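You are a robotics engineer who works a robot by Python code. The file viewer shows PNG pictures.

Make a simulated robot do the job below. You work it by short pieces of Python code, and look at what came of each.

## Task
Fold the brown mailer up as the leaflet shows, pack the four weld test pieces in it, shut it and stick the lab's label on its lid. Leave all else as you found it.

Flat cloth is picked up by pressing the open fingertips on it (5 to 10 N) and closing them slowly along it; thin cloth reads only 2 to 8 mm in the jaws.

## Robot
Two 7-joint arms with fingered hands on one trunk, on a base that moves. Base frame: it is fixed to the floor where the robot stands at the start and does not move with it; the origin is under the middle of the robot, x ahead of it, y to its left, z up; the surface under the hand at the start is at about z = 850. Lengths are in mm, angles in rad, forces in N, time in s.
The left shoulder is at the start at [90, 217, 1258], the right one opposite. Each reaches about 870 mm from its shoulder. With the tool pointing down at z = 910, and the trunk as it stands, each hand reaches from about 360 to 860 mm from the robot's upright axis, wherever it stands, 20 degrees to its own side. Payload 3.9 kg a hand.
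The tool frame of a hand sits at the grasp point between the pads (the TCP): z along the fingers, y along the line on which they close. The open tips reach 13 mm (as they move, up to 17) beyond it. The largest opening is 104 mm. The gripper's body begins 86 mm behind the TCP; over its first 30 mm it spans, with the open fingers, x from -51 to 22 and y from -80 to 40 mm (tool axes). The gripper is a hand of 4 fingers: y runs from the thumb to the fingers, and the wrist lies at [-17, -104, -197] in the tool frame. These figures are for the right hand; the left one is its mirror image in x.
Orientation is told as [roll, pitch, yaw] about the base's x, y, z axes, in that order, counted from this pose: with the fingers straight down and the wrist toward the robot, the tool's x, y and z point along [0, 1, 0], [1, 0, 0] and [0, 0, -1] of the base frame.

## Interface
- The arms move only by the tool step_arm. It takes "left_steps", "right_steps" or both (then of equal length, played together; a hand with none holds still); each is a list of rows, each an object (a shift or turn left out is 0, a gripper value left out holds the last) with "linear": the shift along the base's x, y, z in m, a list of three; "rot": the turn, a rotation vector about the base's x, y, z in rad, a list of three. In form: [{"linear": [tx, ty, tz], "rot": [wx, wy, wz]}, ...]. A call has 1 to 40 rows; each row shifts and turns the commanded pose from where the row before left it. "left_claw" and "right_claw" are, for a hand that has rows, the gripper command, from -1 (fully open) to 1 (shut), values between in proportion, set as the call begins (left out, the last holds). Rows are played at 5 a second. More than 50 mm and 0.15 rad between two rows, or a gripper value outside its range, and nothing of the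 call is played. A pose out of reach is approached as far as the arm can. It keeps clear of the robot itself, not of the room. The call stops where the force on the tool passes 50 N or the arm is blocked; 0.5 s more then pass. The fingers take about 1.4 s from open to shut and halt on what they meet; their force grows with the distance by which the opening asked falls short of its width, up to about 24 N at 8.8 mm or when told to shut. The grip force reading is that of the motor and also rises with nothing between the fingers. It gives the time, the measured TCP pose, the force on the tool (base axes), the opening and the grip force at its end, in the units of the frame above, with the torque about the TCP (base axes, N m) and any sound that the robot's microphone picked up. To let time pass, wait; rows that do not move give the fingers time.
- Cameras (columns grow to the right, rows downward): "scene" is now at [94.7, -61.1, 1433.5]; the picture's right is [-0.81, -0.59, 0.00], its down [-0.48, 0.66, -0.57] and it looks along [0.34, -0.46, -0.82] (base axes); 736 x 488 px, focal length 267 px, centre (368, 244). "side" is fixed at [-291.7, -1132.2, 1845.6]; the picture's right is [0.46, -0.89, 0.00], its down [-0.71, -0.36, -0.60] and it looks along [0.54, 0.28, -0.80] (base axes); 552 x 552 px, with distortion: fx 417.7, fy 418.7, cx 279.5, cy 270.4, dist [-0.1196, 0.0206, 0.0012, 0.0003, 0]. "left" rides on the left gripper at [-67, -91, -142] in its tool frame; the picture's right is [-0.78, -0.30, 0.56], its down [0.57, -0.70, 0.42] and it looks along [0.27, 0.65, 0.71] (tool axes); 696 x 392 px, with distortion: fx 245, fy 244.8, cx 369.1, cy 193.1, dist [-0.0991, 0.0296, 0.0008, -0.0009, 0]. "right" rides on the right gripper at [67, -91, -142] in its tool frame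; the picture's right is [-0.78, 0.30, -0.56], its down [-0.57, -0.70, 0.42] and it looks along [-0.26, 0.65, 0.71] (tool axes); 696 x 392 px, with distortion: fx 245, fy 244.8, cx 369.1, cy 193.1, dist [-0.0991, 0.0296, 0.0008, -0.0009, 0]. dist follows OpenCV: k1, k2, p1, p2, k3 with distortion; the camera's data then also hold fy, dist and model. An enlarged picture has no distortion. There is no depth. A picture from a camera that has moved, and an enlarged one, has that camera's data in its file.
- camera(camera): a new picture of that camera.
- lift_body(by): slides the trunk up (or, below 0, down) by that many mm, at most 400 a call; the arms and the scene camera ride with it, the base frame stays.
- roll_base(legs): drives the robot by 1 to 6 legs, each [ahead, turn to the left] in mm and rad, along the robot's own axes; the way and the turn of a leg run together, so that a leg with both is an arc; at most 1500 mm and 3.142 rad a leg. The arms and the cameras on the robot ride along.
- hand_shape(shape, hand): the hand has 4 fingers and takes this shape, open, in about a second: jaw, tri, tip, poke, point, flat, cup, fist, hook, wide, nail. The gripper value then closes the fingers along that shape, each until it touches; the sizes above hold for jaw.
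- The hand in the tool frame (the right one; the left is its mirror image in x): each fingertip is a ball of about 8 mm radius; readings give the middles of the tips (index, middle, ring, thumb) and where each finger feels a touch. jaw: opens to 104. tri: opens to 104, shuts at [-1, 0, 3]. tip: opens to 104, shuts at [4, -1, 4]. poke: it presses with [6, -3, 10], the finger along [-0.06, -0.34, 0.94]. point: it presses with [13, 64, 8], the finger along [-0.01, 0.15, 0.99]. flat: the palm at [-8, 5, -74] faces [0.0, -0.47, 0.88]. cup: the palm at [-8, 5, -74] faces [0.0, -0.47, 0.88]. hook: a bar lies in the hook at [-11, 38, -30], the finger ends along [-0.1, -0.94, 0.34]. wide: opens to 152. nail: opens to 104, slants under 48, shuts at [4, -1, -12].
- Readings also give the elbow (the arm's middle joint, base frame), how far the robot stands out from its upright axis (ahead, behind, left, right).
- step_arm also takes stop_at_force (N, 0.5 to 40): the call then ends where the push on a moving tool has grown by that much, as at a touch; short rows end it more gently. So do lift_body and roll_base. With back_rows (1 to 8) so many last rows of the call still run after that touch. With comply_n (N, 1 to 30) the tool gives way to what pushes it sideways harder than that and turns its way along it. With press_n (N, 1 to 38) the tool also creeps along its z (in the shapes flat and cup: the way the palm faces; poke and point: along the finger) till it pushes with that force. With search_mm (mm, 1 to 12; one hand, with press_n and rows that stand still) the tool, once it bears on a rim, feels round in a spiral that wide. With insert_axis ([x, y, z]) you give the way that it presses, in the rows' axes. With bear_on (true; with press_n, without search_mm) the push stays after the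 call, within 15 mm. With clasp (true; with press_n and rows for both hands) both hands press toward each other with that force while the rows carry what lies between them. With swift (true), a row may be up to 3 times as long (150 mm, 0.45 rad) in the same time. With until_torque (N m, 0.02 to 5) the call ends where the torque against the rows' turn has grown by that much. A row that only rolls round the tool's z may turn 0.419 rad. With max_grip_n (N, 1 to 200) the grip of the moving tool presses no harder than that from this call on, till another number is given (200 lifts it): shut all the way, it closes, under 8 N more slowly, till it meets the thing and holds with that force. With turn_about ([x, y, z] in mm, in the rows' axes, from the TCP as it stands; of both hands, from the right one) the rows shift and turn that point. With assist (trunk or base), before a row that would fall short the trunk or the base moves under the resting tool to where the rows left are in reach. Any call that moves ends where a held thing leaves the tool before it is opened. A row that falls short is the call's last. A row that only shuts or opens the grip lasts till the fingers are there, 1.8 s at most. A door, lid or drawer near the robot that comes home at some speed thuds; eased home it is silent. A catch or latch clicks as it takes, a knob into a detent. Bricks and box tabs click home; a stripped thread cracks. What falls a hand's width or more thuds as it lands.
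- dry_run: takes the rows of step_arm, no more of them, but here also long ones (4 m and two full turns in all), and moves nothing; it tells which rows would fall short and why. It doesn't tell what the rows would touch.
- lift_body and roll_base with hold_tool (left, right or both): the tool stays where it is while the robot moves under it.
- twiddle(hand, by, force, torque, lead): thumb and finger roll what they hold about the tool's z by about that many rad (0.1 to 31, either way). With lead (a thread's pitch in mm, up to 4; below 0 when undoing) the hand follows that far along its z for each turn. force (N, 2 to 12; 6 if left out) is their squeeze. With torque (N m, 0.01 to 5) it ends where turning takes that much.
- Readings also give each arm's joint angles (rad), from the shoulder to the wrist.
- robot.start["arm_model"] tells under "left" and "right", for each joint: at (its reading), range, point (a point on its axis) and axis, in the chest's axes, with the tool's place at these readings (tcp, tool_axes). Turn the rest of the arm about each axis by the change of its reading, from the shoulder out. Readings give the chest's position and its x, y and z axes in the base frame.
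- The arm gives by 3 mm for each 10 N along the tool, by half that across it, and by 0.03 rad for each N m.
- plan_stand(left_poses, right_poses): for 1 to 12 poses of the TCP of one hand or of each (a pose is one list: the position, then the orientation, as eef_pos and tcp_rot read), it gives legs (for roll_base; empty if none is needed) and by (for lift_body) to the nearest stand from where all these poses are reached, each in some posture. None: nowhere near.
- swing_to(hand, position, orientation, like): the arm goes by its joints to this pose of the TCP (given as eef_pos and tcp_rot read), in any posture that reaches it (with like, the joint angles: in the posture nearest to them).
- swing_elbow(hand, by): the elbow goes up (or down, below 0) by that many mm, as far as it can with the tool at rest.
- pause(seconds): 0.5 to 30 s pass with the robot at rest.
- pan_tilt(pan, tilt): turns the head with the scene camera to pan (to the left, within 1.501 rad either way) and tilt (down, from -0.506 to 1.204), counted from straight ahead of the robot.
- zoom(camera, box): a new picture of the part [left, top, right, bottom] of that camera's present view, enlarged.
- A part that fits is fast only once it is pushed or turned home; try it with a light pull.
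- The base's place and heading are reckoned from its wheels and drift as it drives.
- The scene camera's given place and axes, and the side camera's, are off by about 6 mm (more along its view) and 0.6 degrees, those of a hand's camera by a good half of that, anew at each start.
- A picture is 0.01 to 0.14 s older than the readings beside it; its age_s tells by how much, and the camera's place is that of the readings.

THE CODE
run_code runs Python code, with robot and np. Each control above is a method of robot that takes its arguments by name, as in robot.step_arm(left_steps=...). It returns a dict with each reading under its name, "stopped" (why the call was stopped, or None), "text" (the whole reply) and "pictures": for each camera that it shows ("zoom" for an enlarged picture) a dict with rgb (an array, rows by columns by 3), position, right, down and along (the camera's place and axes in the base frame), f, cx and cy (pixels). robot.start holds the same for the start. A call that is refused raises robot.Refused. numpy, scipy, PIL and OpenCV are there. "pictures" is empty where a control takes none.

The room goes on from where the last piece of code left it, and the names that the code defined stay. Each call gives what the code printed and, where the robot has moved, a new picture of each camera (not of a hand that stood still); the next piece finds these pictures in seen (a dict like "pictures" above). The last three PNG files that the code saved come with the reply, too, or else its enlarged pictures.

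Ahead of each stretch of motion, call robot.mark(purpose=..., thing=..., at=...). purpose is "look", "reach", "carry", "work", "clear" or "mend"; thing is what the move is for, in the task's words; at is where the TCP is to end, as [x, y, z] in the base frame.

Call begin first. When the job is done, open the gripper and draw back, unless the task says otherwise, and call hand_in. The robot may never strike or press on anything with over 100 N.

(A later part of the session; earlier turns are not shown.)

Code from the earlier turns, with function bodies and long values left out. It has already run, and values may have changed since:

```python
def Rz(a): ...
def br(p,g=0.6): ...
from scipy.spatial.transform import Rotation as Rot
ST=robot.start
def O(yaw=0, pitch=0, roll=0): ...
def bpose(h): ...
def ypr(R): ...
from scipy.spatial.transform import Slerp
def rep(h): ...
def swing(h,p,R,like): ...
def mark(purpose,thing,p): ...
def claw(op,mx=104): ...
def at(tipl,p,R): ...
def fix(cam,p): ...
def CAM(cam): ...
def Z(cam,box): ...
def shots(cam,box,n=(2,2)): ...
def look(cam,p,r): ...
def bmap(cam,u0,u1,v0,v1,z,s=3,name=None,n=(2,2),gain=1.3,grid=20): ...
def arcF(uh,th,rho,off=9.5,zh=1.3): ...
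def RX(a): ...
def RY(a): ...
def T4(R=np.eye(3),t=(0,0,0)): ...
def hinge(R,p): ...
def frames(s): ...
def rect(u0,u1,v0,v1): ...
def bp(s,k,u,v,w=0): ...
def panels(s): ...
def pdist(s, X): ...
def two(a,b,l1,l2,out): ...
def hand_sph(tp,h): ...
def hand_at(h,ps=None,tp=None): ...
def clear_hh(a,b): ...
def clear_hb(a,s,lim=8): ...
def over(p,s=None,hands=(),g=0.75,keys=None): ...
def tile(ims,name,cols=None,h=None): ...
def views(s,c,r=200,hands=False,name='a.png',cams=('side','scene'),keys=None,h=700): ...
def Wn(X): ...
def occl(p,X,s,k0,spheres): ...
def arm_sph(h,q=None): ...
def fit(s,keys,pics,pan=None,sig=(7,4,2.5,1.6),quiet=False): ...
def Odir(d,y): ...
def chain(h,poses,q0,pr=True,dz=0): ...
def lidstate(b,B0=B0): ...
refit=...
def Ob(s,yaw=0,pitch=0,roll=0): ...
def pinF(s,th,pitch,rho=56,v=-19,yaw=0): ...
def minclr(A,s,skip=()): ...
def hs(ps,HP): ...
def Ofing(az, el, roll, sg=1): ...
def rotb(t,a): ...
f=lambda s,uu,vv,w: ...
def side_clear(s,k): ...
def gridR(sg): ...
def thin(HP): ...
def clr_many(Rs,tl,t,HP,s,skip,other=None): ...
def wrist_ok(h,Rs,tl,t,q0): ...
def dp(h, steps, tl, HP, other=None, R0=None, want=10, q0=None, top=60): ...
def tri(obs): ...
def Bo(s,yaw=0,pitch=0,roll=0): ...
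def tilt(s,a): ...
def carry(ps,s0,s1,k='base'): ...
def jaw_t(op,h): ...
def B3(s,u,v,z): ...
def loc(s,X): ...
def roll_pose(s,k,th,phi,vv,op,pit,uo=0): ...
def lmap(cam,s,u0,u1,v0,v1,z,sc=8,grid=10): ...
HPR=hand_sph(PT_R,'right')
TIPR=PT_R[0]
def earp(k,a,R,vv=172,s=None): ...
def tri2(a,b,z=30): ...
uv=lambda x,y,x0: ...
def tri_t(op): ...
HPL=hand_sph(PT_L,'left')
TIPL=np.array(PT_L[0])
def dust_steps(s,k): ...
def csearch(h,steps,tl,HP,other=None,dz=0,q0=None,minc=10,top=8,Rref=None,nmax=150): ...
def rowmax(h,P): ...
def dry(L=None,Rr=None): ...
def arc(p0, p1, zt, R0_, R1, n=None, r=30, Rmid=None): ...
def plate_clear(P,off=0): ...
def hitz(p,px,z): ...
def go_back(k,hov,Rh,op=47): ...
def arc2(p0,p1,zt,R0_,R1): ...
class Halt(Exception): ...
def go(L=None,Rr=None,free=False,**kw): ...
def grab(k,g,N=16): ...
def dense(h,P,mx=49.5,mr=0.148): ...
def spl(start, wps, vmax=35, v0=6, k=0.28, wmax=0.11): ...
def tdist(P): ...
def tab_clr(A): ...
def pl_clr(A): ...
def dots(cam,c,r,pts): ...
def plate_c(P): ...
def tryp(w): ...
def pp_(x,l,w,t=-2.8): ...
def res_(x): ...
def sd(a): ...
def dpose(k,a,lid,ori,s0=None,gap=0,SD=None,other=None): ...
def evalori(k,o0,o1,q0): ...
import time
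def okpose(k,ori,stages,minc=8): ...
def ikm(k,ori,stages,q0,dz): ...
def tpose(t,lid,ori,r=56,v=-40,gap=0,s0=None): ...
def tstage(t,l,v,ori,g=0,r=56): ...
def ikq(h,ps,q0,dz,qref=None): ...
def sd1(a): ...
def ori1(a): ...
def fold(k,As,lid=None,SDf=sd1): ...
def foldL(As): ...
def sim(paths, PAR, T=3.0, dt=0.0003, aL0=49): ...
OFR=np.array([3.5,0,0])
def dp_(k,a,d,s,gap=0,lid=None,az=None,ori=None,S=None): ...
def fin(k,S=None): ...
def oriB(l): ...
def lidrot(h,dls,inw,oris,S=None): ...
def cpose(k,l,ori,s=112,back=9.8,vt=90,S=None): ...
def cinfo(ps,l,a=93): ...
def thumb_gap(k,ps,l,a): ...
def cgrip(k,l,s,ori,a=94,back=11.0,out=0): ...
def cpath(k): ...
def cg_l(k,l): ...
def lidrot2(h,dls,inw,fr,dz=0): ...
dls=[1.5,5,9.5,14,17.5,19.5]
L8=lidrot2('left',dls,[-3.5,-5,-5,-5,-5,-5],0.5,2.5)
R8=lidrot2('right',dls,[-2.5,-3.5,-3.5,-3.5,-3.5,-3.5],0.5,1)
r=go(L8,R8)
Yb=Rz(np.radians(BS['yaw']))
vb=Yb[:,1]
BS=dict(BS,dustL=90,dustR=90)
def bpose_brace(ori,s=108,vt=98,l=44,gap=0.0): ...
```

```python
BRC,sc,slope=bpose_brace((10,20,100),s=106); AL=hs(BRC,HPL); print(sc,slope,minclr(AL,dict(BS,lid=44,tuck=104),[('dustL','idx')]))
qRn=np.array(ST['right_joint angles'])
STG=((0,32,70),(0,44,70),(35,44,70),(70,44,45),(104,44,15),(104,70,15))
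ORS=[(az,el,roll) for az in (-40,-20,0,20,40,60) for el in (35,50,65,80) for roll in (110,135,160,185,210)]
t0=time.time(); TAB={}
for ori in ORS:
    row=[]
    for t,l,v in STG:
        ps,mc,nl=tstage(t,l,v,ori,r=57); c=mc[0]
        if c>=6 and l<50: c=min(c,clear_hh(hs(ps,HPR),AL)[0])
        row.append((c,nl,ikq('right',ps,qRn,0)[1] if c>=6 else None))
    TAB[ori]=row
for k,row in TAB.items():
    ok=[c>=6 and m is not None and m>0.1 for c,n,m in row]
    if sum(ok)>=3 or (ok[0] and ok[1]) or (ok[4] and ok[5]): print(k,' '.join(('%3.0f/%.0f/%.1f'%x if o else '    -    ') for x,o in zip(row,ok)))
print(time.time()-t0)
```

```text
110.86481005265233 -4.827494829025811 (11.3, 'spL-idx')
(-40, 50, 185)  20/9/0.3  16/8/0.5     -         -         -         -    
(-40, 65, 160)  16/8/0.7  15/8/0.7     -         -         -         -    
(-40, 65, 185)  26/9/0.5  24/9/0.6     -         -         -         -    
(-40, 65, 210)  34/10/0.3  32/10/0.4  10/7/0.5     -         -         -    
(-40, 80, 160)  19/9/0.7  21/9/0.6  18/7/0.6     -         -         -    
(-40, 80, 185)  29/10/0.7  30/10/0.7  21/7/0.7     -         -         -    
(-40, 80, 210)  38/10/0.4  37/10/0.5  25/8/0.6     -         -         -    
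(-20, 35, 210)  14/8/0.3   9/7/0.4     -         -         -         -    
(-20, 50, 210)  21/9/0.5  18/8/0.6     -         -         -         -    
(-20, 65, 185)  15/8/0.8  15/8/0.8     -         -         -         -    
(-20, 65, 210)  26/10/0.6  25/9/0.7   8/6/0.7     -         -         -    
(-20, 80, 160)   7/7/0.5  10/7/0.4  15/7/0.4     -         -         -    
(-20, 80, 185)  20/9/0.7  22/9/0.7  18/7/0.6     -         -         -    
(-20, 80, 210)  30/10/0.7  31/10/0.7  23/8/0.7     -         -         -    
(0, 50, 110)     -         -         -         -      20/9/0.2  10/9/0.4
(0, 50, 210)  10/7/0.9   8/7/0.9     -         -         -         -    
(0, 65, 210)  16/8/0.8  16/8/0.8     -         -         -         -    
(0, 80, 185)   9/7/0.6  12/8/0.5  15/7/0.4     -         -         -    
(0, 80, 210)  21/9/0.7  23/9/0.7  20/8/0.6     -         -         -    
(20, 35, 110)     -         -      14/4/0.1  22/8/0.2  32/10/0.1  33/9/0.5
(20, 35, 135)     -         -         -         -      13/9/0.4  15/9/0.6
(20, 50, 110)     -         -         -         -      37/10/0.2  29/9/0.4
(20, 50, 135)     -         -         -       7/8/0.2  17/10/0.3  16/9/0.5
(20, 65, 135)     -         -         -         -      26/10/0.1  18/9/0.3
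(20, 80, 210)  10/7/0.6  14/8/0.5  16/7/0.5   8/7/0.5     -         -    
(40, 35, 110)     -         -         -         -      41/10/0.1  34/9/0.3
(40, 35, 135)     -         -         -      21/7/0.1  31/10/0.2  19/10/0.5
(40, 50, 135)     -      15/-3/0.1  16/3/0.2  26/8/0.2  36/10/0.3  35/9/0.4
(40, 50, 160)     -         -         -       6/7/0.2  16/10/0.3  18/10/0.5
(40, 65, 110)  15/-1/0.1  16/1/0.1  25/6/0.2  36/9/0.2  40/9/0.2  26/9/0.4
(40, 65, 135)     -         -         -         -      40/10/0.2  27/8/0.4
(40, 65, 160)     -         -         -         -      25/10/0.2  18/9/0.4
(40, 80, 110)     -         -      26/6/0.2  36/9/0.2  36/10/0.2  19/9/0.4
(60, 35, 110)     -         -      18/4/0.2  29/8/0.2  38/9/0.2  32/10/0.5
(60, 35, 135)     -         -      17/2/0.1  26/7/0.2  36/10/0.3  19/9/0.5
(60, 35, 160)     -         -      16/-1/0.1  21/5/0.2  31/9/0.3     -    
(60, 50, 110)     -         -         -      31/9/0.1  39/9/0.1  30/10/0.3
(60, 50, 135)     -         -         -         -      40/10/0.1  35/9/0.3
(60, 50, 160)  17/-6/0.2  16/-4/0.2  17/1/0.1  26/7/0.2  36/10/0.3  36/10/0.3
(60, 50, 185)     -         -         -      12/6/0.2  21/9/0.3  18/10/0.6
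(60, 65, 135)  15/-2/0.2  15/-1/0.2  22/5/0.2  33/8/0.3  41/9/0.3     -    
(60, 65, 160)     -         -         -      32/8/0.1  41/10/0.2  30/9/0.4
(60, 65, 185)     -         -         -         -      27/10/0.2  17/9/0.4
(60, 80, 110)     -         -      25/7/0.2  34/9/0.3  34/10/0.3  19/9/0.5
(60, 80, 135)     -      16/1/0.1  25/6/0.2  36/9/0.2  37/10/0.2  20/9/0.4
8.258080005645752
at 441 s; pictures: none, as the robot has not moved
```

```python
def Ot(psi,tilt,phi): return Yb@RY(-phi)@RX(tilt)@O(psi,0,0)
print(ypr(Ot(0,0,30)),Ot(90,15,0)[:,2])
def tps(t,l,v,o,r=57,gap=0,S=None):
    ss=dict(S or BS,tuck=t,lid=l); x=bp(ss,'tuck',304+r,v,-9.3-gap); return at(TIPR,x,Ot(*o)),ss
def tclr(ps,ss,other=None):
    A=hs(ps,HPR); mc=minclr(A,ss,[('tuck','idx'),('front','idx')]); sel=A[2]=='idx'; dd=(pdist(ss,A[0][sel])['tuck']-A[1][sel]-1.3).min()
    if dd<-1.5: mc=min(mc,(round(dd,1),'shaft'))
    if other is not None: h=clear_hh(A,other); mc=min(mc,(h[0],h[1]+'/'+h[2]))
    return mc
STG=((0,32,70,(-25,-10)),(0,44,70,(-20,-5)),(35,44,70,(-10,5)),(70,44,45,(5,20)),(104,44,15,(20,35)),(104,70,15,(35,50)))
qs0=np.array([0.6,1.1,-1.2,1.9,0.6,-0.6,0.3])
for psi in (50,70,90,110):
    for tilt in (-5,5,15):
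        o=[]; q=qRn.copy()
        for t,l,v,phs in STG:
            for ph in phs:
                ps,ss=tps(t,l,v,(psi,tilt,ph)); c=tclr(ps,ss,AL if l<50 else None); q2,m=ikq('right',ps,q,0,qs0)
                if m>0: q=q2
                o.append('%3.0f/%.1f'%(c[0],m))
            o.append('|')
        print(psi,tilt,' '.join(o))
```

```text
[ 11.7 -30.    0. ] [-0.05248521  0.25344151 -0.96592583]
50 -5  20/0.0  16/0.0 |  22/0.0  18/0.0 |  30/0.0  25/-1.0 |  36/-1.0  31/-1.0 |  30/0.0  36/0.2 |  23/0.4  28/0.4 |
50 5  17/0.0  13/0.1 |  19/0.1  14/0.0 |  26/0.0  22/0.0 |  28/0.0  28/-1.0 |  21/0.1  26/0.2 |  16/0.4  18/0.5 |
50 15  10/0.0   6/0.0 |  13/0.0   8/0.0 |  19/0.0  16/-1.0 |  16/0.0  18/0.0 |  12/0.2  15/0.2 |   4/0.4   7/0.6 |
70 -5  20/0.0  15/0.0 |  22/0.0  17/0.1 |  29/0.1  25/0.0 |  30/0.0  30/0.0 |  15/0.0  27/0.1 |   6/0.3  19/0.4 |
70 5  12/0.1   7/0.0 |  14/0.0   9/0.1 |  21/0.1  17/0.0 |  20/0.0  23/0.0 |   7/0.1  18/0.1 |  -0/0.3  10/0.4 |
70 15   2/0.2  -2/0.2 |   4/0.1  -1/0.1 |  11/0.2   7/0.0 |  10/0.1  13/0.1 |  -1/0.2   7/0.2 |  -8/0.4   1/0.5 |
90 -5  22/0.3  18/0.1 |  24/0.1  20/0.0 |  29/0.0  27/0.1 |  22/0.1  30/0.0 |   3/0.1  18/0.0 |  -7/0.2   7/0.3 |
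90 5  16/0.3  12/0.2 |  17/0.2  14/0.1 |  20/0.1  19/0.2 |  15/0.1  20/0.0 |  -4/0.1  11/0.1 | -10/0.3   0/0.3 |
90 15   6/0.4   4/0.4 |   7/0.4   5/0.3 |   9/0.3   8/0.3 |   6/0.3   9/0.2 | -11/0.4   2/0.3 |  -9/0.4  -7/0.5 |
110 -5  28/0.4  24/0.3 |  29/0.3  26/0.2 |  29/0.2  30/0.1 |  18/0.0  28/0.1 |   3/0.1  15/0.1 |  -7/0.2   5/0.2 |
110 5  23/0.5  20/0.4 |  24/0.4  22/0.3 |  20/0.3  24/0.2 |  12/0.2  18/0.1 |  -4/0.1  10/0.1 | -10/0.3   0/0.3 |
110 15  17/0.5  16/0.5 |  16/0.5  17/0.5 |   9/0.4  14/0.4 |   2/0.4   8/0.3 |  -9/0.4   1/0.4 | -10/0.5  -8/0.4 |
at 441 s; pictures: none, as the robot has not moved
```

```python
STG=((0,44,70),(25,44,70),(50,44,65),(78,44,40),(104,44,10),(104,58,5),(104,71,5))
t0=time.time(); OPT=[]
for t,l,v in STG:
    th=t+l-90; o=[]; 
    for psi in (40,55,70,85,100,115,130):
        for tilt in (-5,5,15,25):
            for ph in range(-30,61,12):
                if abs(ph-th)>58: continue
                ps,ss=tps(t,l,v,(psi,tilt,ph)); c=tclr(ps,ss)
                if c[0]<11: continue
                q,m=ikq('right',ps,qs0,0,qs0)
                if m>0.08: o.append((min(c[0],20)/20*0.25+min(m,0.35),(psi,tilt,ph),c[0],m,q))
    o.sort(key=lambda x:-x[0]); OPT.append(o); print(t,l,v,len(o),[(x[1],round(x[2]),x[3]) for x in o[:5]],o[0][4].round(2))
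print(time.time()-t0)
cost=[np.array([-x[0] for x in OPT[0]])]; prevs=[]
for i in range(1,len(OPT)):
    Ra=Rot.from_matrix([Ot(*x[1]) for x in OPT[i-1]]); c=[];pv=[]
    for x in OPT[i]:
        an=(Ra*Rot.from_matrix(Ot(*x[1])).inv()).magnitude(); tot=cost[-1]+0.9*an**2; j=tot.argmin(); c.append(tot[j]-x[0]); pv.append(j)
    cost.append(np.array(c)); prevs.append(pv)
j=cost[-1].argmin(); seqo=[]
for i in range(len(OPT)-1,-1,-1):
    seqo.insert(0,OPT[i][j]); 
    if i: j=prevs[i-1][j]
for s_,x in zip(STG,seqo): print(s_,x[1],x[2],x[3],x[4].round(2))
```

```text
0 44 70 57 [((70, -5, -30), 25, 0.43), ((85, -5, -30), 26, 0.5), ((85, -5, -18), 23, 0.42), ((100, -5, -18), 26, 0.49), ((100, -5, -6), 23, 0.43)] [ 0.95  0.82 -0.94  2.09  1.74 -1.39  0.04]
25 44 70 61 [((70, -5, -30), 32, 0.37), ((85, -5, -30), 30, 0.54), ((85, -5, -18), 29, 0.37), ((85, 5, -30), 21, 0.51), ((100, -5, -30), 28, 0.39)] [ 0.91  0.85 -0.98  2.14  1.7  -1.35  0.04]
50 44 65 51 [((85, -5, -18), 21, 0.37), ((100, -5, -6), 28, 0.37), ((115, -5, -6), 24, 0.55), ((115, -5, 6), 29, 0.35), ((115, 5, 6), 20, 0.36)] [ 0.86  0.86 -1.01  2.15  1.64 -1.27 -0.3 ]
78 44 40 38 [((40, -5, 54), 24, 0.4), ((130, -5, 18), 18, 0.32), ((55, -5, 54), 23, 0.29), ((40, 5, 54), 22, 0.28), ((40, 15, 54), 14, 0.32)] [ 0.38  1.   -1.69  2.12 -1.41 -1.1   1.45]
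104 44 10 31 [((40, 5, 54), 29, 0.35), ((40, 15, 54), 19, 0.4), ((40, -5, 54), 32, 0.33), ((55, 15, 54), 18, 0.37), ((55, 5, 54), 27, 0.3)] [-0.64  0.54 -0.71  2.16  0.06  0.16 -0.58]
104 58 5 31 [((40, -5, 54), 35, 0.37), ((40, 5, 54), 32, 0.45), ((40, 15, 54), 20, 0.51), ((55, -5, 54), 34, 0.36), ((55, 5, 54), 26, 0.4)] [-0.78  0.35 -0.69  2.09  0.01  0.2  -0.78]
104 71 5 14 [((40, -5, 30), 26, 0.36), ((40, -5, 42), 29, 0.38), ((40, 5, 42), 20, 0.45), ((55, -5, 42), 23, 0.38), ((55, -5, 54), 27, 0.47)] [-0.6   0.56 -0.78  2.15 -0.57 -0.33  0.15]
7.887356758117676
(0, 44, 70) (115, 5, 6) 21.7 0.42 [ 0.87  0.8  -0.88  2.1   1.7  -1.3  -0.97]
(25, 44, 70) (115, 5, 6) 25.1 0.37 [ 0.84  0.83 -0.92  2.15  1.67 -1.25 -0.97]
(50, 44, 65) (115, 5, 6) 20.4 0.36 [ 0.81  0.85 -0.96  2.15  1.64 -1.21 -1.  ]
(78, 44, 40) (100, 5, 18) 16.9 0.12 [ 0.8   1.17 -1.21  2.39  1.31 -0.71 -0.78]
(104, 44, 10) (85, 5, 42) 18.3 0.15 [ 0.31  1.29 -1.22  2.36  0.01 -0.23 -0.13]
(104, 58, 5) (70, 5, 54) 20.8 0.34 [-0.37  0.88 -0.8   2.17 -0.09  0.04 -0.51]
(104, 71, 5) (70, -5, 54) 21.1 0.41 [-0.54  0.65 -0.75  2.1  -0.31 -0.04 -0.57]
at 441 s; pictures: none, as the robot has not moved
```

```python
pL,RL=bpose('left'); pR,RR_=bpose('right')
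def lidpt(l,s,v,d): return bp(dict(BS,lid=l),'lid',154.5+s,v,d)
slL=Slerp([0,1],Rot.from_matrix([RL,BRC[1]])); m_=lambda sl,t: sl(t).as_matrix()
OFL=-2.3*vb
wL=[at(TIPL,lidpt(44,110,112,-13)+OFL,RL),at(TIPL,lidpt(44,110,128,5)+OFL,m_(slL,0.1)),at(TIPL,lidpt(44,110,130,55)+OFL,m_(slL,0.7)),(BRC[0]+24*vb+OFL+[-3,0,-1],BRC[1]),(BRC[0]+OFL,BRC[1])]
L9=spl((pL,RL),wL,vmax=20,v0=7,k=0.4,wmax=0.1)
Rt0=Ot(115,5,-4); slR=Slerp([0,1],Rot.from_matrix([RR_,Rt0])); print(np.degrees(Rot.from_matrix(Rt0@RR_.T).magnitude()))
Ra=[(pR,RR_)]*2+lidrot2('right',[-2.5,-6,-10,-14.5],[-4,-7,-9,-11],0.3)
wR=[at(TIPR,lidpt(26,135,-114,-28)+OFR,m_(slR,0.12)),at(TIPR,lidpt(26,172,-85,-52)+OFR,m_(slR,0.42)),at(TIPR,lidpt(26,198,-5,-40)+OFR,m_(slR,0.8)),at(TIPR,lidpt(26,206,70,-16)+OFR,Rt0)]
R9=Ra+spl(Ra[-1],wR,vmax=36,v0=11,k=0.35,wmax=0.135)
print(len(L9),len(R9))
for i,x in enumerate(L9): print(i,x[0].round(),[minclr(hs((x[0]-OFL,x[1]),HPL),dict(BS,lid=l)) for l in (44,30)])
for i,x in enumerate(R9[5:]): print(i+5,x[0].round(),[minclr(hs((x[0]-OFR,x[1]),HPR),dict(BS,lid=l)) for l in (24,36)])
TK=[tps(t,l,v,o)[0] for t,l,v,o in ((0,44,70,(115,5,3)),(50,44,65,(115,5,6)),(78,44,40,(100,5,18)),(104,44,10,(85,5,42)),(104,58,5,(70,5,54)),(104,71,5,(70,-5,54)))]
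dry(L9,R9+TK)
```

```text
102.65520223785401
11 23
0 [-68.  69. 117.] [(4.9, 'lid-idxtip'), (-6.1, 'dustL-idx')]
1 [-72.  80. 118.] [(4.3, 'lid-idxtip'), (-8.2, 'dustL-idxtip')]
2 [-82.  91. 113.] [(3.7, 'lid-idxtip'), (3.2, 'dustL-idxtip')]
3 [-97.  94. 104.] [(10.3, 'dustL-idxtip'), (10.3, 'dustL-idxtip')]
4 [-111.   91.   98.] [(12.0, 'dustL-idxtip'), (12.0, 'dustL-idxtip')]
5 [-124.   86.   92.] [(11.8, 'dustL-idxtip'), (11.8, 'dustL-idxtip')]
6 [-136.   80.   85.] [(10.6, 'dustL-idxtip'), (13.9, 'dustL-idxtip')]
7 [-150.   72.   76.] [(8.7, 'dustL-idxtip'), (12.8, 'sideL-idxtip')]
8 [-153.   61.   73.] [(6.0, 'spL-idxtip'), (6.0, 'spL-idxtip')]
9 [-150.   50.   73.] [(3.1, 'dustL-idxtip'), (7.8, 'inL-idxtip')]
10 [-146.   41.   74.] [(-0.0, 'dustL-idx'), (11.3, 'spL-idx')]
5 [  -4. -143.  134.] [(-8.5, 'lid-idxtip'), (12.6, 'lid-idxtip')]
6 [   1. -147.  139.] [(-4.9, 'lid-idxtip'), (16.7, 'lid-thtip')]
7 [   8. -152.  147.] [(2.1, 'lid-idxtip'), (22.6, 'lid-thtip')]
8 [  16. -157.  158.] [(10.7, 'lid-idxtip'), (29.2, 'lid-th')]
9 [  25. -158.  170.] [(19.4, 'lid-idxtip'), (33.4, 'lid-th')]
10 [  34. -156.  183.] [(25.0, 'lid-thtip'), (38.3, 'lid-th')]
11 [  41. -153.  195.] [(27.6, 'lid-th'), (44.7, 'lid-th')]
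12 [  46. -150.  206.] [(30.0, 'lid-th'), (50.5, 'lid-th')]
13 [  47. -145.  215.] [(28.5, 'tuck-th'), (54.4, 'lid-th')]
14 [  46. -136.  224.] [(25.6, 'tuck-th'), (57.6, 'tuck-th')]
15 [  46. -124.  232.] [(23.9, 'tuck-th'), (60.1, 'tuck-th')]
16 [  46. -109.  239.] [(26.5, 'tuck-th'), (65.2, 'tuck-th')]
17 [ 45. -92. 246.] [(26.0, 'tuck-idxtip'), (66.3, 'tuck-idxtip')]
18 [ 44. -73. 252.] [(22.9, 'tuck-idxtip'), (63.7, 'tuck-idxtip')]
19 [ 38. -50. 256.] [(16.1, 'tuck-idxtip'), (57.5, 'tuck-idxtip')]
20 [ 30. -29. 259.] [(8.9, 'tuck-idxtip'), (50.9, 'tuck-idxtip')]
21 [ 24. -13. 261.] [(3.4, 'tuck-idxtip'), (45.8, 'tuck-idxtip')]
22 [ 19.  -2. 263.] [(-0.5, 'tuck-idxtip'), (42.2, 'tuck-idxtip')]
['every row is in reach']
at 441 s; pictures: scene, side
```

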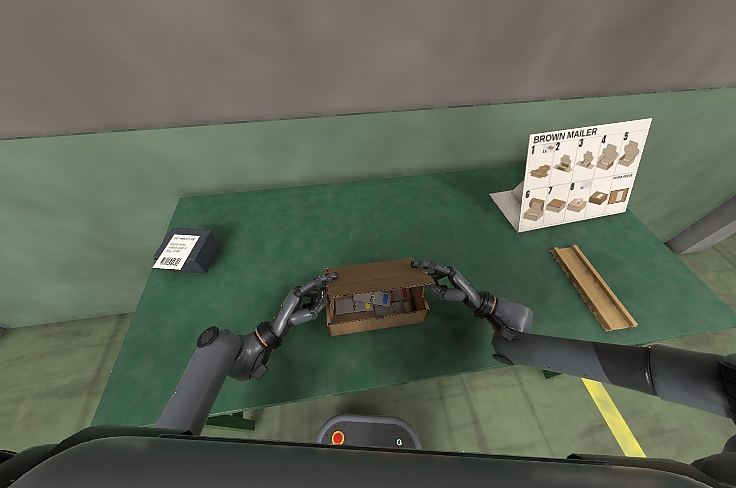

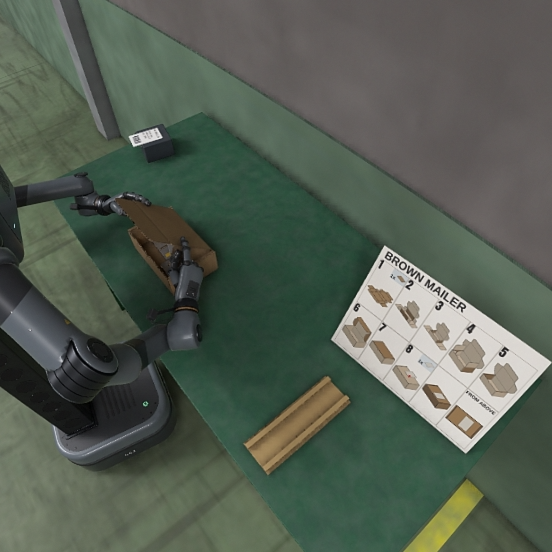

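```python
wL[3]=(BRC[0]+24*vb+OFL+[-2,0,4],BRC[1])
L9=spl((pL,RL),wL,vmax=20,v0=7,k=0.4,wmax=0.1); R9b=[(pR,RR_)]+R9
mark('reach','tuck flap of the mailer',R9b[-1][0])
r=go(L9,R9b); print(r.get('left_touch'),r.get('right_touch'),r.get('heard'))
refit(['u','v','yaw','lid','dustL','dustR'],s=dict(BS,lid=32),c=[-5,-25,140],r=230,h=800,hands=True,cams=('side','scene'))
```

```text
left t=447 pos [-146.    40.2   72.2] ypr [ 18.2  -9.6 -69.3] F [ 0.6 -0.4  0.5] T [ 0.01 -0.   -0.02] open 96.0 grip 0.0 q [-0.84  0.41 -0.29  2.16  2.11 -0.34 -0.82]
right t=447 pos [ 19.4  -0.5 263.6] ypr [126.7  -6.3   1.4] F [-0.2  0.2  0.2] T [0.01 0.02 0.  ] open 0.3 grip 0.0 q [ 1.6   0.77 -1.79  1.41 -0.48  1.12  1.44]
None None None
{'u': -13.8, 'v': -24.6, 'yaw': 12.3, 'lid': 28.0, 'dustL': 84.3, 'dustR': 88.1} n 1467 med 0.9
at 447 s; pictures: scene, right, left, side, a.png
```

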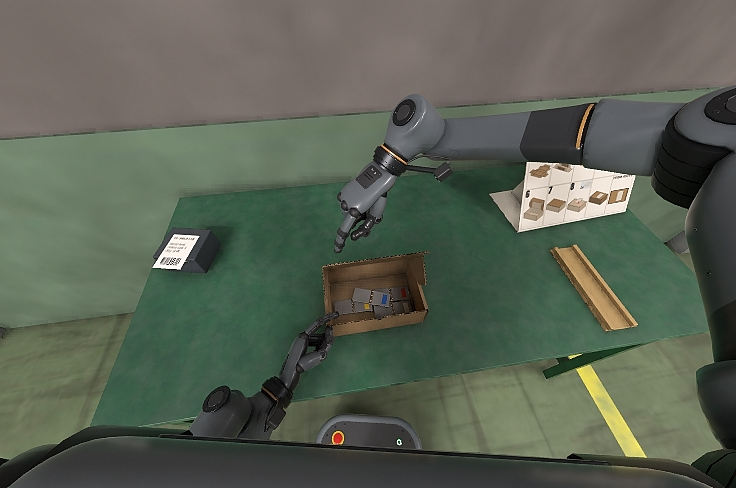

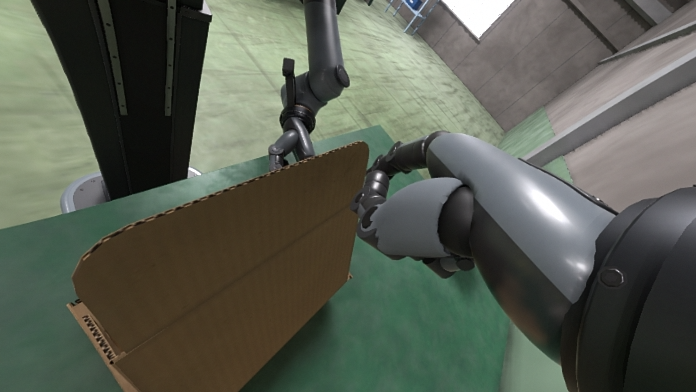

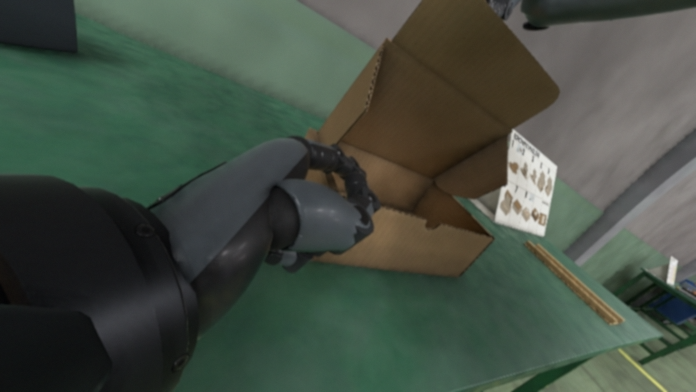

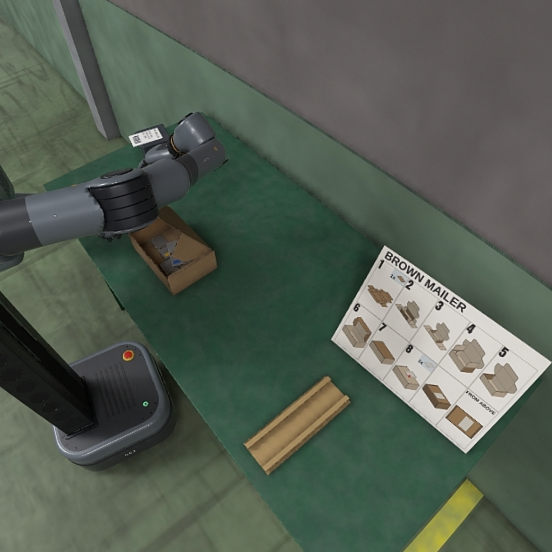

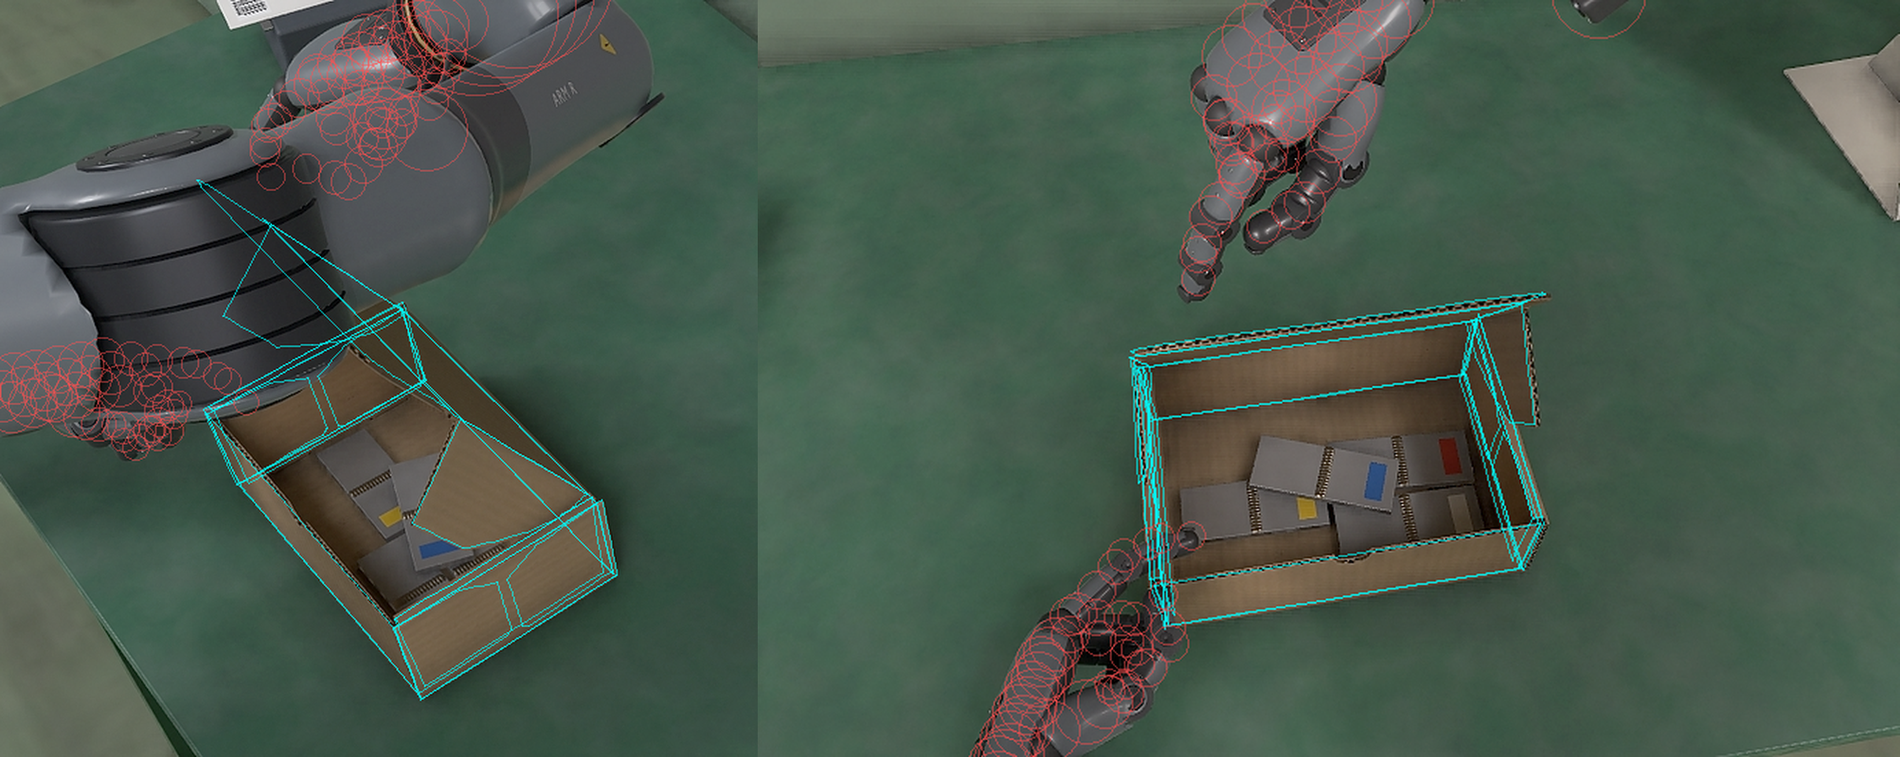

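```python
Yb=Rz(np.radians(BS['yaw'])); vb=Yb[:,1]; ub=Yb[:,0]
ims=[br(look('left',B3(BS,35,-112,88),45),0.5),br(look('scene',B3(BS,20,112,90),70),0.5),br(look('side',B3(BS,35,-112,88),50),0.5),br(look('left',B3(BS,20,112,110),60),0.5)]
tile(ims,'a.png',2,h=520)
print(fin('L',dict(BS,lid=44,dustL=90)))
```

```text
[103.3  78.5  17.4]
at 447 s; pictures: a.png
```

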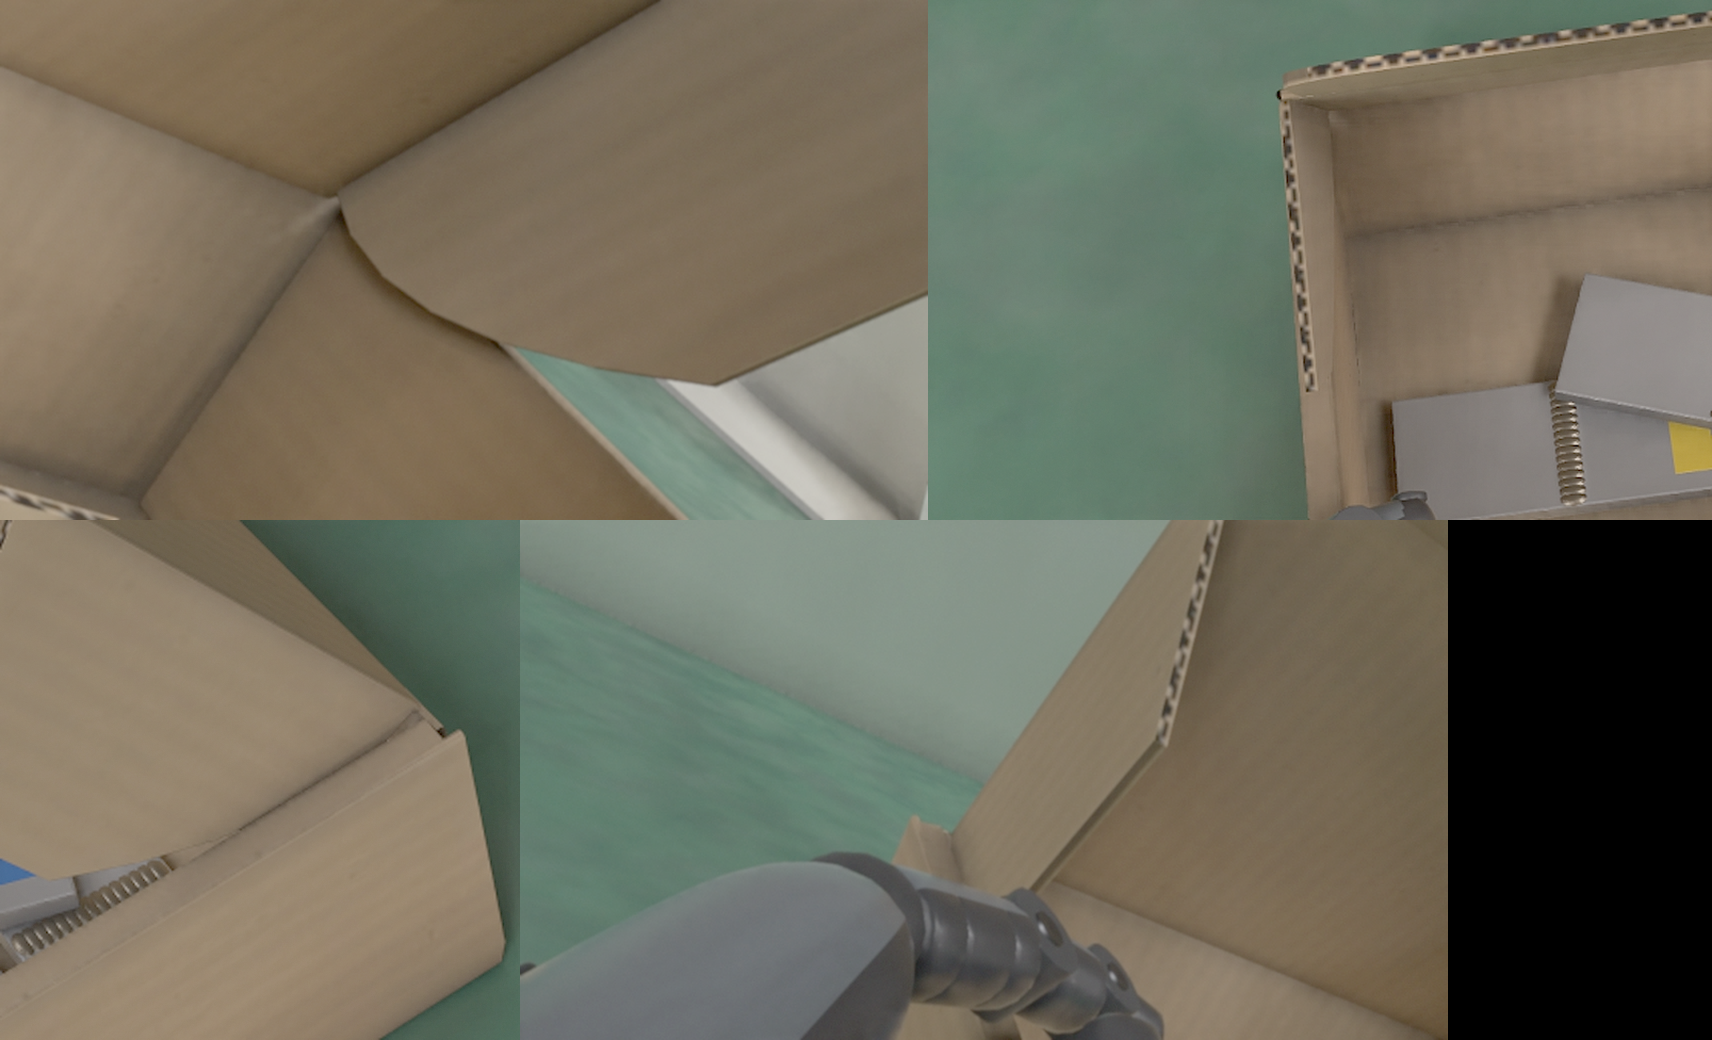

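```python
BS=dict(BS,dustL=88,dustR=88)
def tp_(t,l,v,o,r=56,gap=0): ps=tps(t,l,v,o,r=r,gap=gap)[0]; return (ps[0]+OFR,ps[1])
seq=[(0,27,70,(115,5,-4)),(2,30,70,(115,5,-3)),(3,35,70,(115,5,-2)),(3,40,70,(115,5,0)),(4,43.5,70,(115,5,1)),(10,44.5,70,(115,5,2)),(20,45,70,(115,5,3)),(31,45,70,(115,5,4)),(42,45,69,(115,5,5)),(52,45,66,(114,5,6))]
R10=[tp_(*x) for x in seq]; print(rowmax('right',R10))
if dry(None,R10):
    mark('work','tuck flap of the mailer',R10[-1][0])
    r=go(None,R10); rep('left'); print(r.get('left_touch'),r.get('right_touch'),r.get('heard'))
    refit(['u','v','yaw','lid','tuck'],s=dict(BS,lid=45,tuck=48),c=[-25,-25,130],r=230,h=800,hands=True,cams=('side','scene'))
```

```text
(19, np.float64(0.035))
['every row is in reach']
  > left_touch: [[-10.0, 68.4, -12.1], -, -, -]
  > right_touch: [[18.2, 70.6, 4.5], -, -, -]
right t=449 pos [-64.9 -22.2 182. ] ypr [126.7  -2.4  -7.4] F [ 0.2 -0.2  1.6] T [ 0.08  0.11 -0.05] open 0.3 grip 0.0 q [ 1.51  0.95 -1.88  1.84 -0.7   0.7   1.43]
left t=449 pos [-146.3   40.1   72.7] ypr [ 18.2  -9.6 -69.3] F [-1.4 -0.8 -0.5] T [0.02 0.   0.01] open 96.0 grip 0.1 q [-0.84  0.4  -0.29  2.16  2.11 -0.34 -0.82]
[[-10.0, 68.4, -12.1], None, None, None] [[18.2, 70.6, 4.5], None, None, None] None
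{'u': -12.9, 'v': -24.7, 'yaw': 11.9, 'lid': 56.0, 'tuck': 11.1} n 935 med 0.7
at 449 s; pictures: scene, right, side, a.png
```

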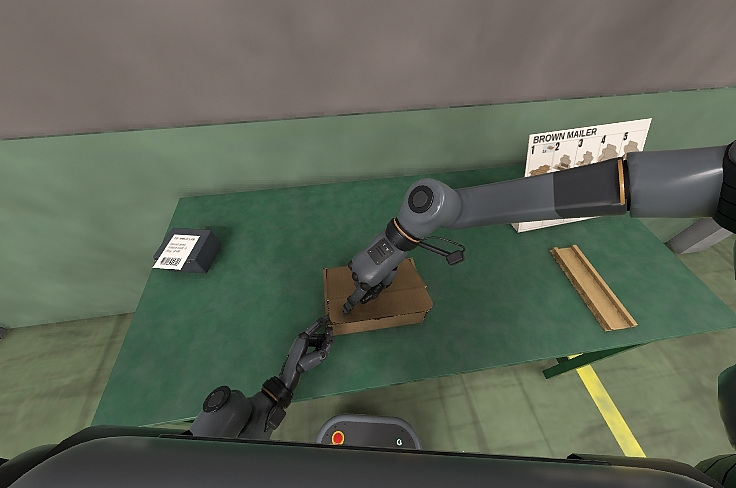

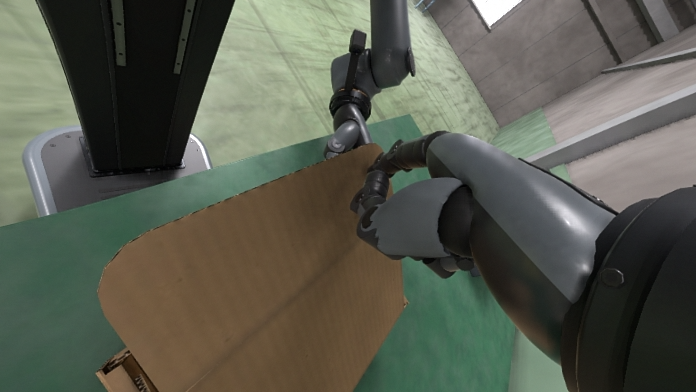

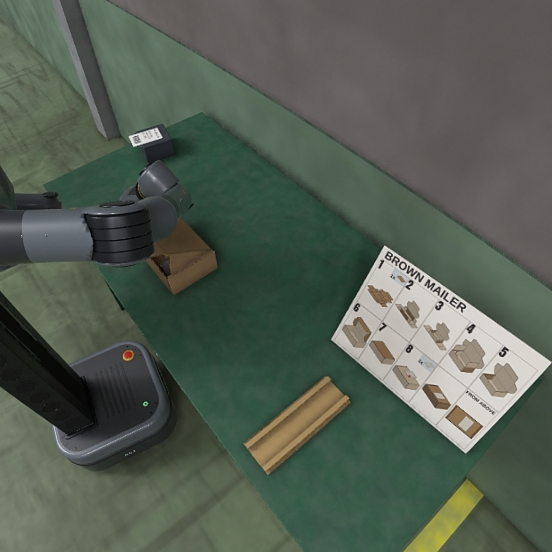

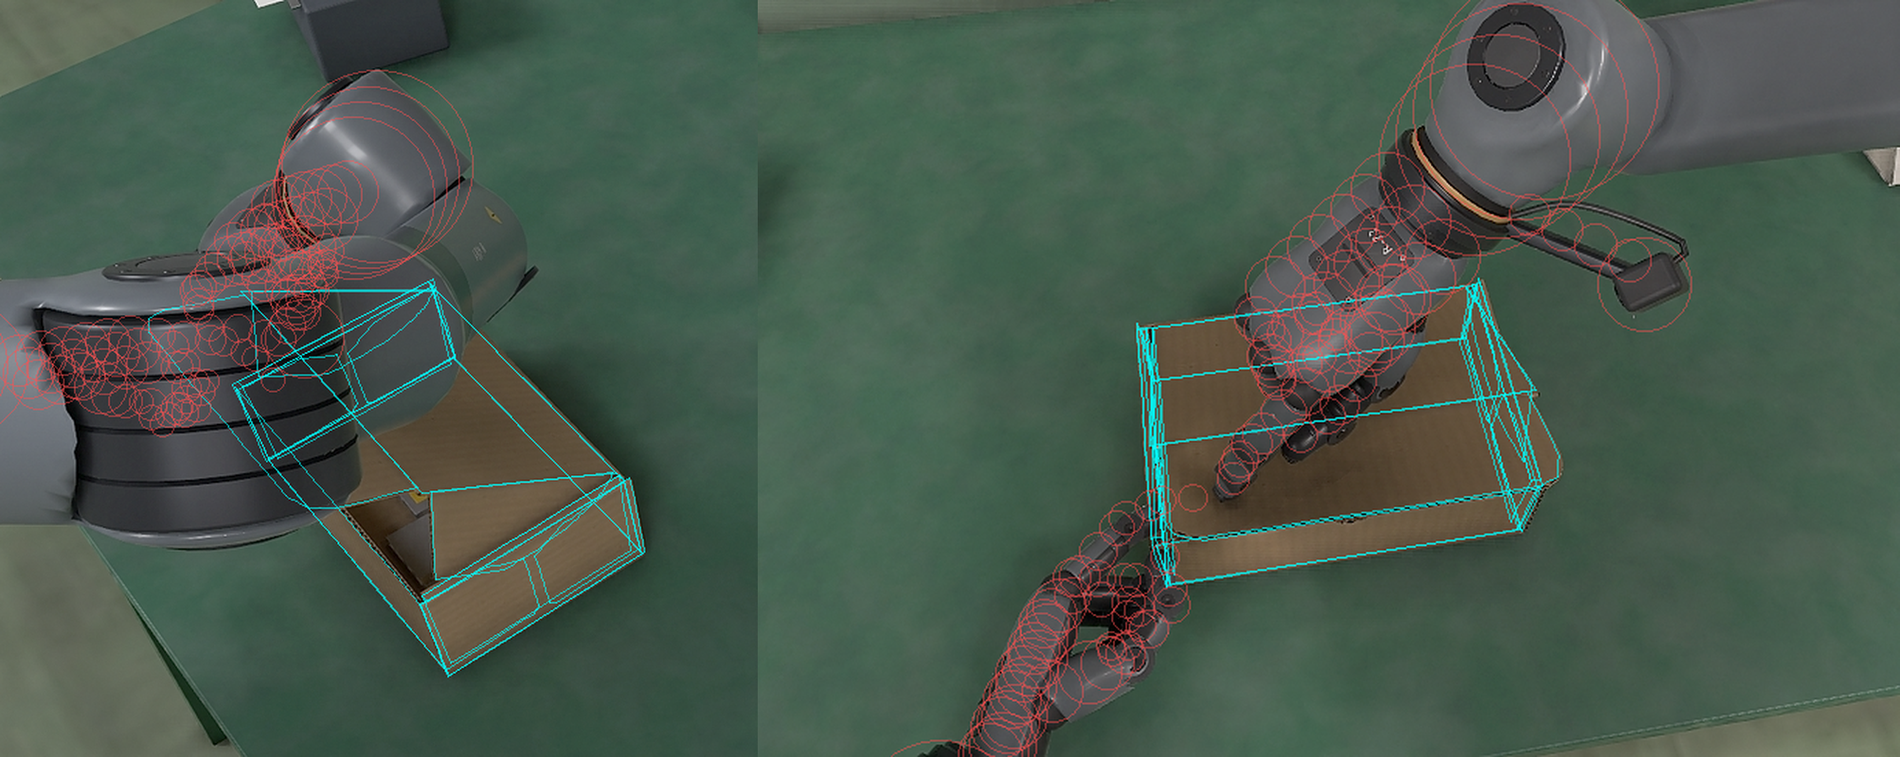

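```python
print(ST['left_fingertips'],ST['right_fingertips'],fin('L'))
pL,RL=bpose('left'); F=frames(BS)['lid']
for nm,t in (('tip',ST['left_fingertips'][0]),('touch',r['left_touch'][0])): print(nm,((pL+RL@np.array(t)-F[:3,3])@F[:3,:3]-[154.5,0,0]).round(1),loc(BS,pL+RL@np.array(t)).round(1))
c=CAM('left'); 
tile([br(c,0.6),br(look('left',B3(BS,-55,108,100),45),0.5)],'a.png',2,h=520)
```

```text
[[-12.8, 61.2, -0.2], [11.7, -7.3, -56.9], [29.8, -10.2, -61.1], [-18.0, 29.5, -25.9]] [[12.4, 64.6, -0.5], [-10.7, -7.2, -55.4], [-29.5, -10.1, -60.5], [17.7, 29.2, -26.0]] [119.2  55.2  19.5]
tip [120.6  93.   58.2] [-58.7  93.   94.8]
touch [117.5 105.8  52.9] [-53.2 105.8  97.6]
at 449 s; pictures: a.png
```

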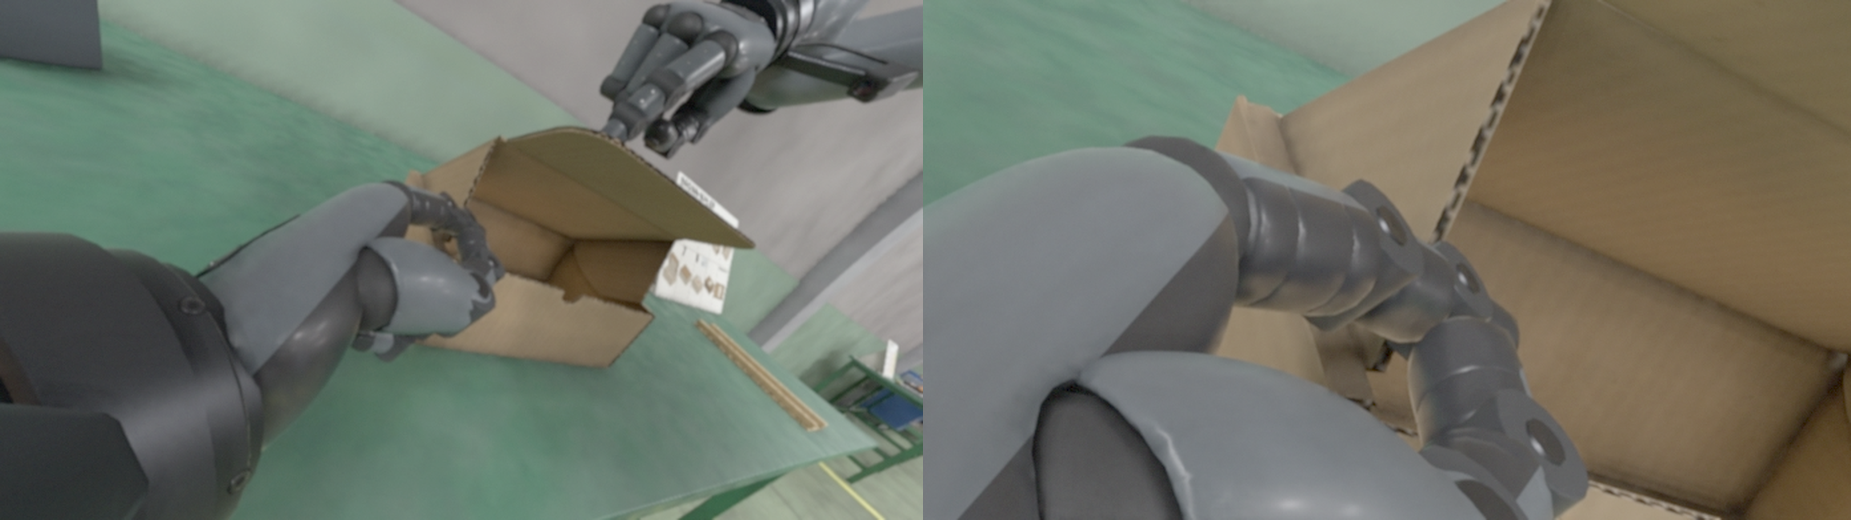

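```python
Yb=Rz(np.radians(BS['yaw'])); vb=Yb[:,1]; ub=Yb[:,0]; OFL=3.5*ub-3*vb
def rfin(S=None):
    S=S or BS; p,R=bpose('right'); F=frames(S)['tuck']; return ((p-OFR+R@TIPR-F[:3,3])@F[:3,:3]-[304,0,0]).round(1)
print(rfin())
def sup(t,l,ori,vt=90,gap=0,edge=4):
    S=dict(BS,lid=l,tuck=t); F=frames(S)['lid']; R=Yb@Ofing(*ori,1); x=np.array([154.,12.]); tr=np.radians(t)
    nT=np.array([-np.sin(tr),np.cos(tr)]); nE=np.array([0.942,0.335])
    for _ in range(4):
        ps=at(TIPL,bp(S,'lid',154.5+x[0],vt,x[1]),R); A=hs(ps,HPL); sel=np.char.startswith(A[2],'idx'); X=(A[0][sel]-F[:3,3])@F[:3,:3]-[154.5,0,0]; rr=A[1][sel]
        inT=X[:,1]<107; gT=((X[inT][:,[0,2]]-[149.5,0])@nT-rr[inT]-1.3).min(); inE=np.abs(X[:,1]-110)<6; gE=((X[inE][:,[0,2]]-[142.5,0])@nE-rr[inE]).min()
        x=x+np.linalg.solve(np.array([nT,nE]),[gap-gT,edge-gE])
    return ps,x,S
for ori in ((-5,10,100),(-5,10,120),(-5,18,120),(-12,10,110),(0,5,100),(-5,18,135)):
    o=[]
    for t,l in ((11,56),(42,50),(70,48)):
        ps,x,S=sup(t,l,ori); A=hs(ps,HPL); rp=hs(tps(t,l,60,(113,5,6),r=56)[0],HPR)
        o.append((x.round().tolist(),minclr(A,S,[('tuck','idx'),('dustL','idx'),('lid','idx')]),clear_hh(A,rp)[0],round((ps[0]+ps[1]@[17,-104,-197])[2]),ikq('left',ps,ST['left_joint angles'],0)[1]))
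    print(ori,*o,sep='\n   ')
```

```text
[46.  65.3 -6.8]
(-5, 10, 100)
   ([152.0, 12.0], (15.0, 'tuck-thtip'), np.float64(47.0), 126, 0.34)
   ([150.0, 15.0], (5.9, 'tuck-thtip'), np.float64(41.9), 136, 0.31)
   ([147.0, 24.0], (6.9, 'tuck-thtip'), np.float64(33.7), 132, 0.33)
(-5, 10, 120)
   ([152.0, 12.0], (13.1, 'sideL-ring'), np.float64(46.8), 76, 0.52)
   ([150.0, 15.0], (14.2, 'tuck-thtip'), np.float64(41.8), 86, 0.53)
   ([147.0, 24.0], (6.9, 'tuck-thtip'), np.float64(33.5), 82, 0.53)
(-5, 18, 120)
   ([151.0, 13.0], (22.4, 'spL-ring'), np.float64(47.8), 105, 0.47)
   ([149.0, 16.0], (12.9, 'tuck-thtip'), np.float64(42.5), 115, 0.44)
   ([146.0, 24.0], (7.5, 'tuck-thtip'), np.float64(34.1), 111, 0.45)
(-12, 10, 110)
   ([154.0, 13.0], (18.3, 'sideL-ring'), np.float64(45.3), 100, 0.5)
   ([152.0, 17.0], (12.7, 'tuck-thtip'), np.float64(40.1), 110, 0.48)
   ([148.0, 26.0], (9.4, 'tuck-thtip'), np.float64(31.6), 105, 0.5)
(0, 5, 100)
   ([151.0, 10.0], (15.2, 'tuck-thtip'), np.float64(47.6), 109, 0.37)
   ([150.0, 14.0], (4.1, 'tuck-thtip'), np.float64(42.8), 119, 0.36)
   ([147.0, 22.0], (4.3, 'tuck-thtip'), np.float64(34.9), 115, 0.38)
(-5, 18, 135)
   ([151.0, 13.0], (18.1, 'dustL-mid'), np.float64(47.7), 77, 0.58)
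   ([149.0, 16.0], (16.9, 'dustL-mid'), np.float64(42.4), 87, 0.58)
   ([146.0, 25.0], (11.8, 'tuck-thtip'), np.float64(33.9), 83, 0.58)
at 449 s; pictures: none, as the robot has not moved
```

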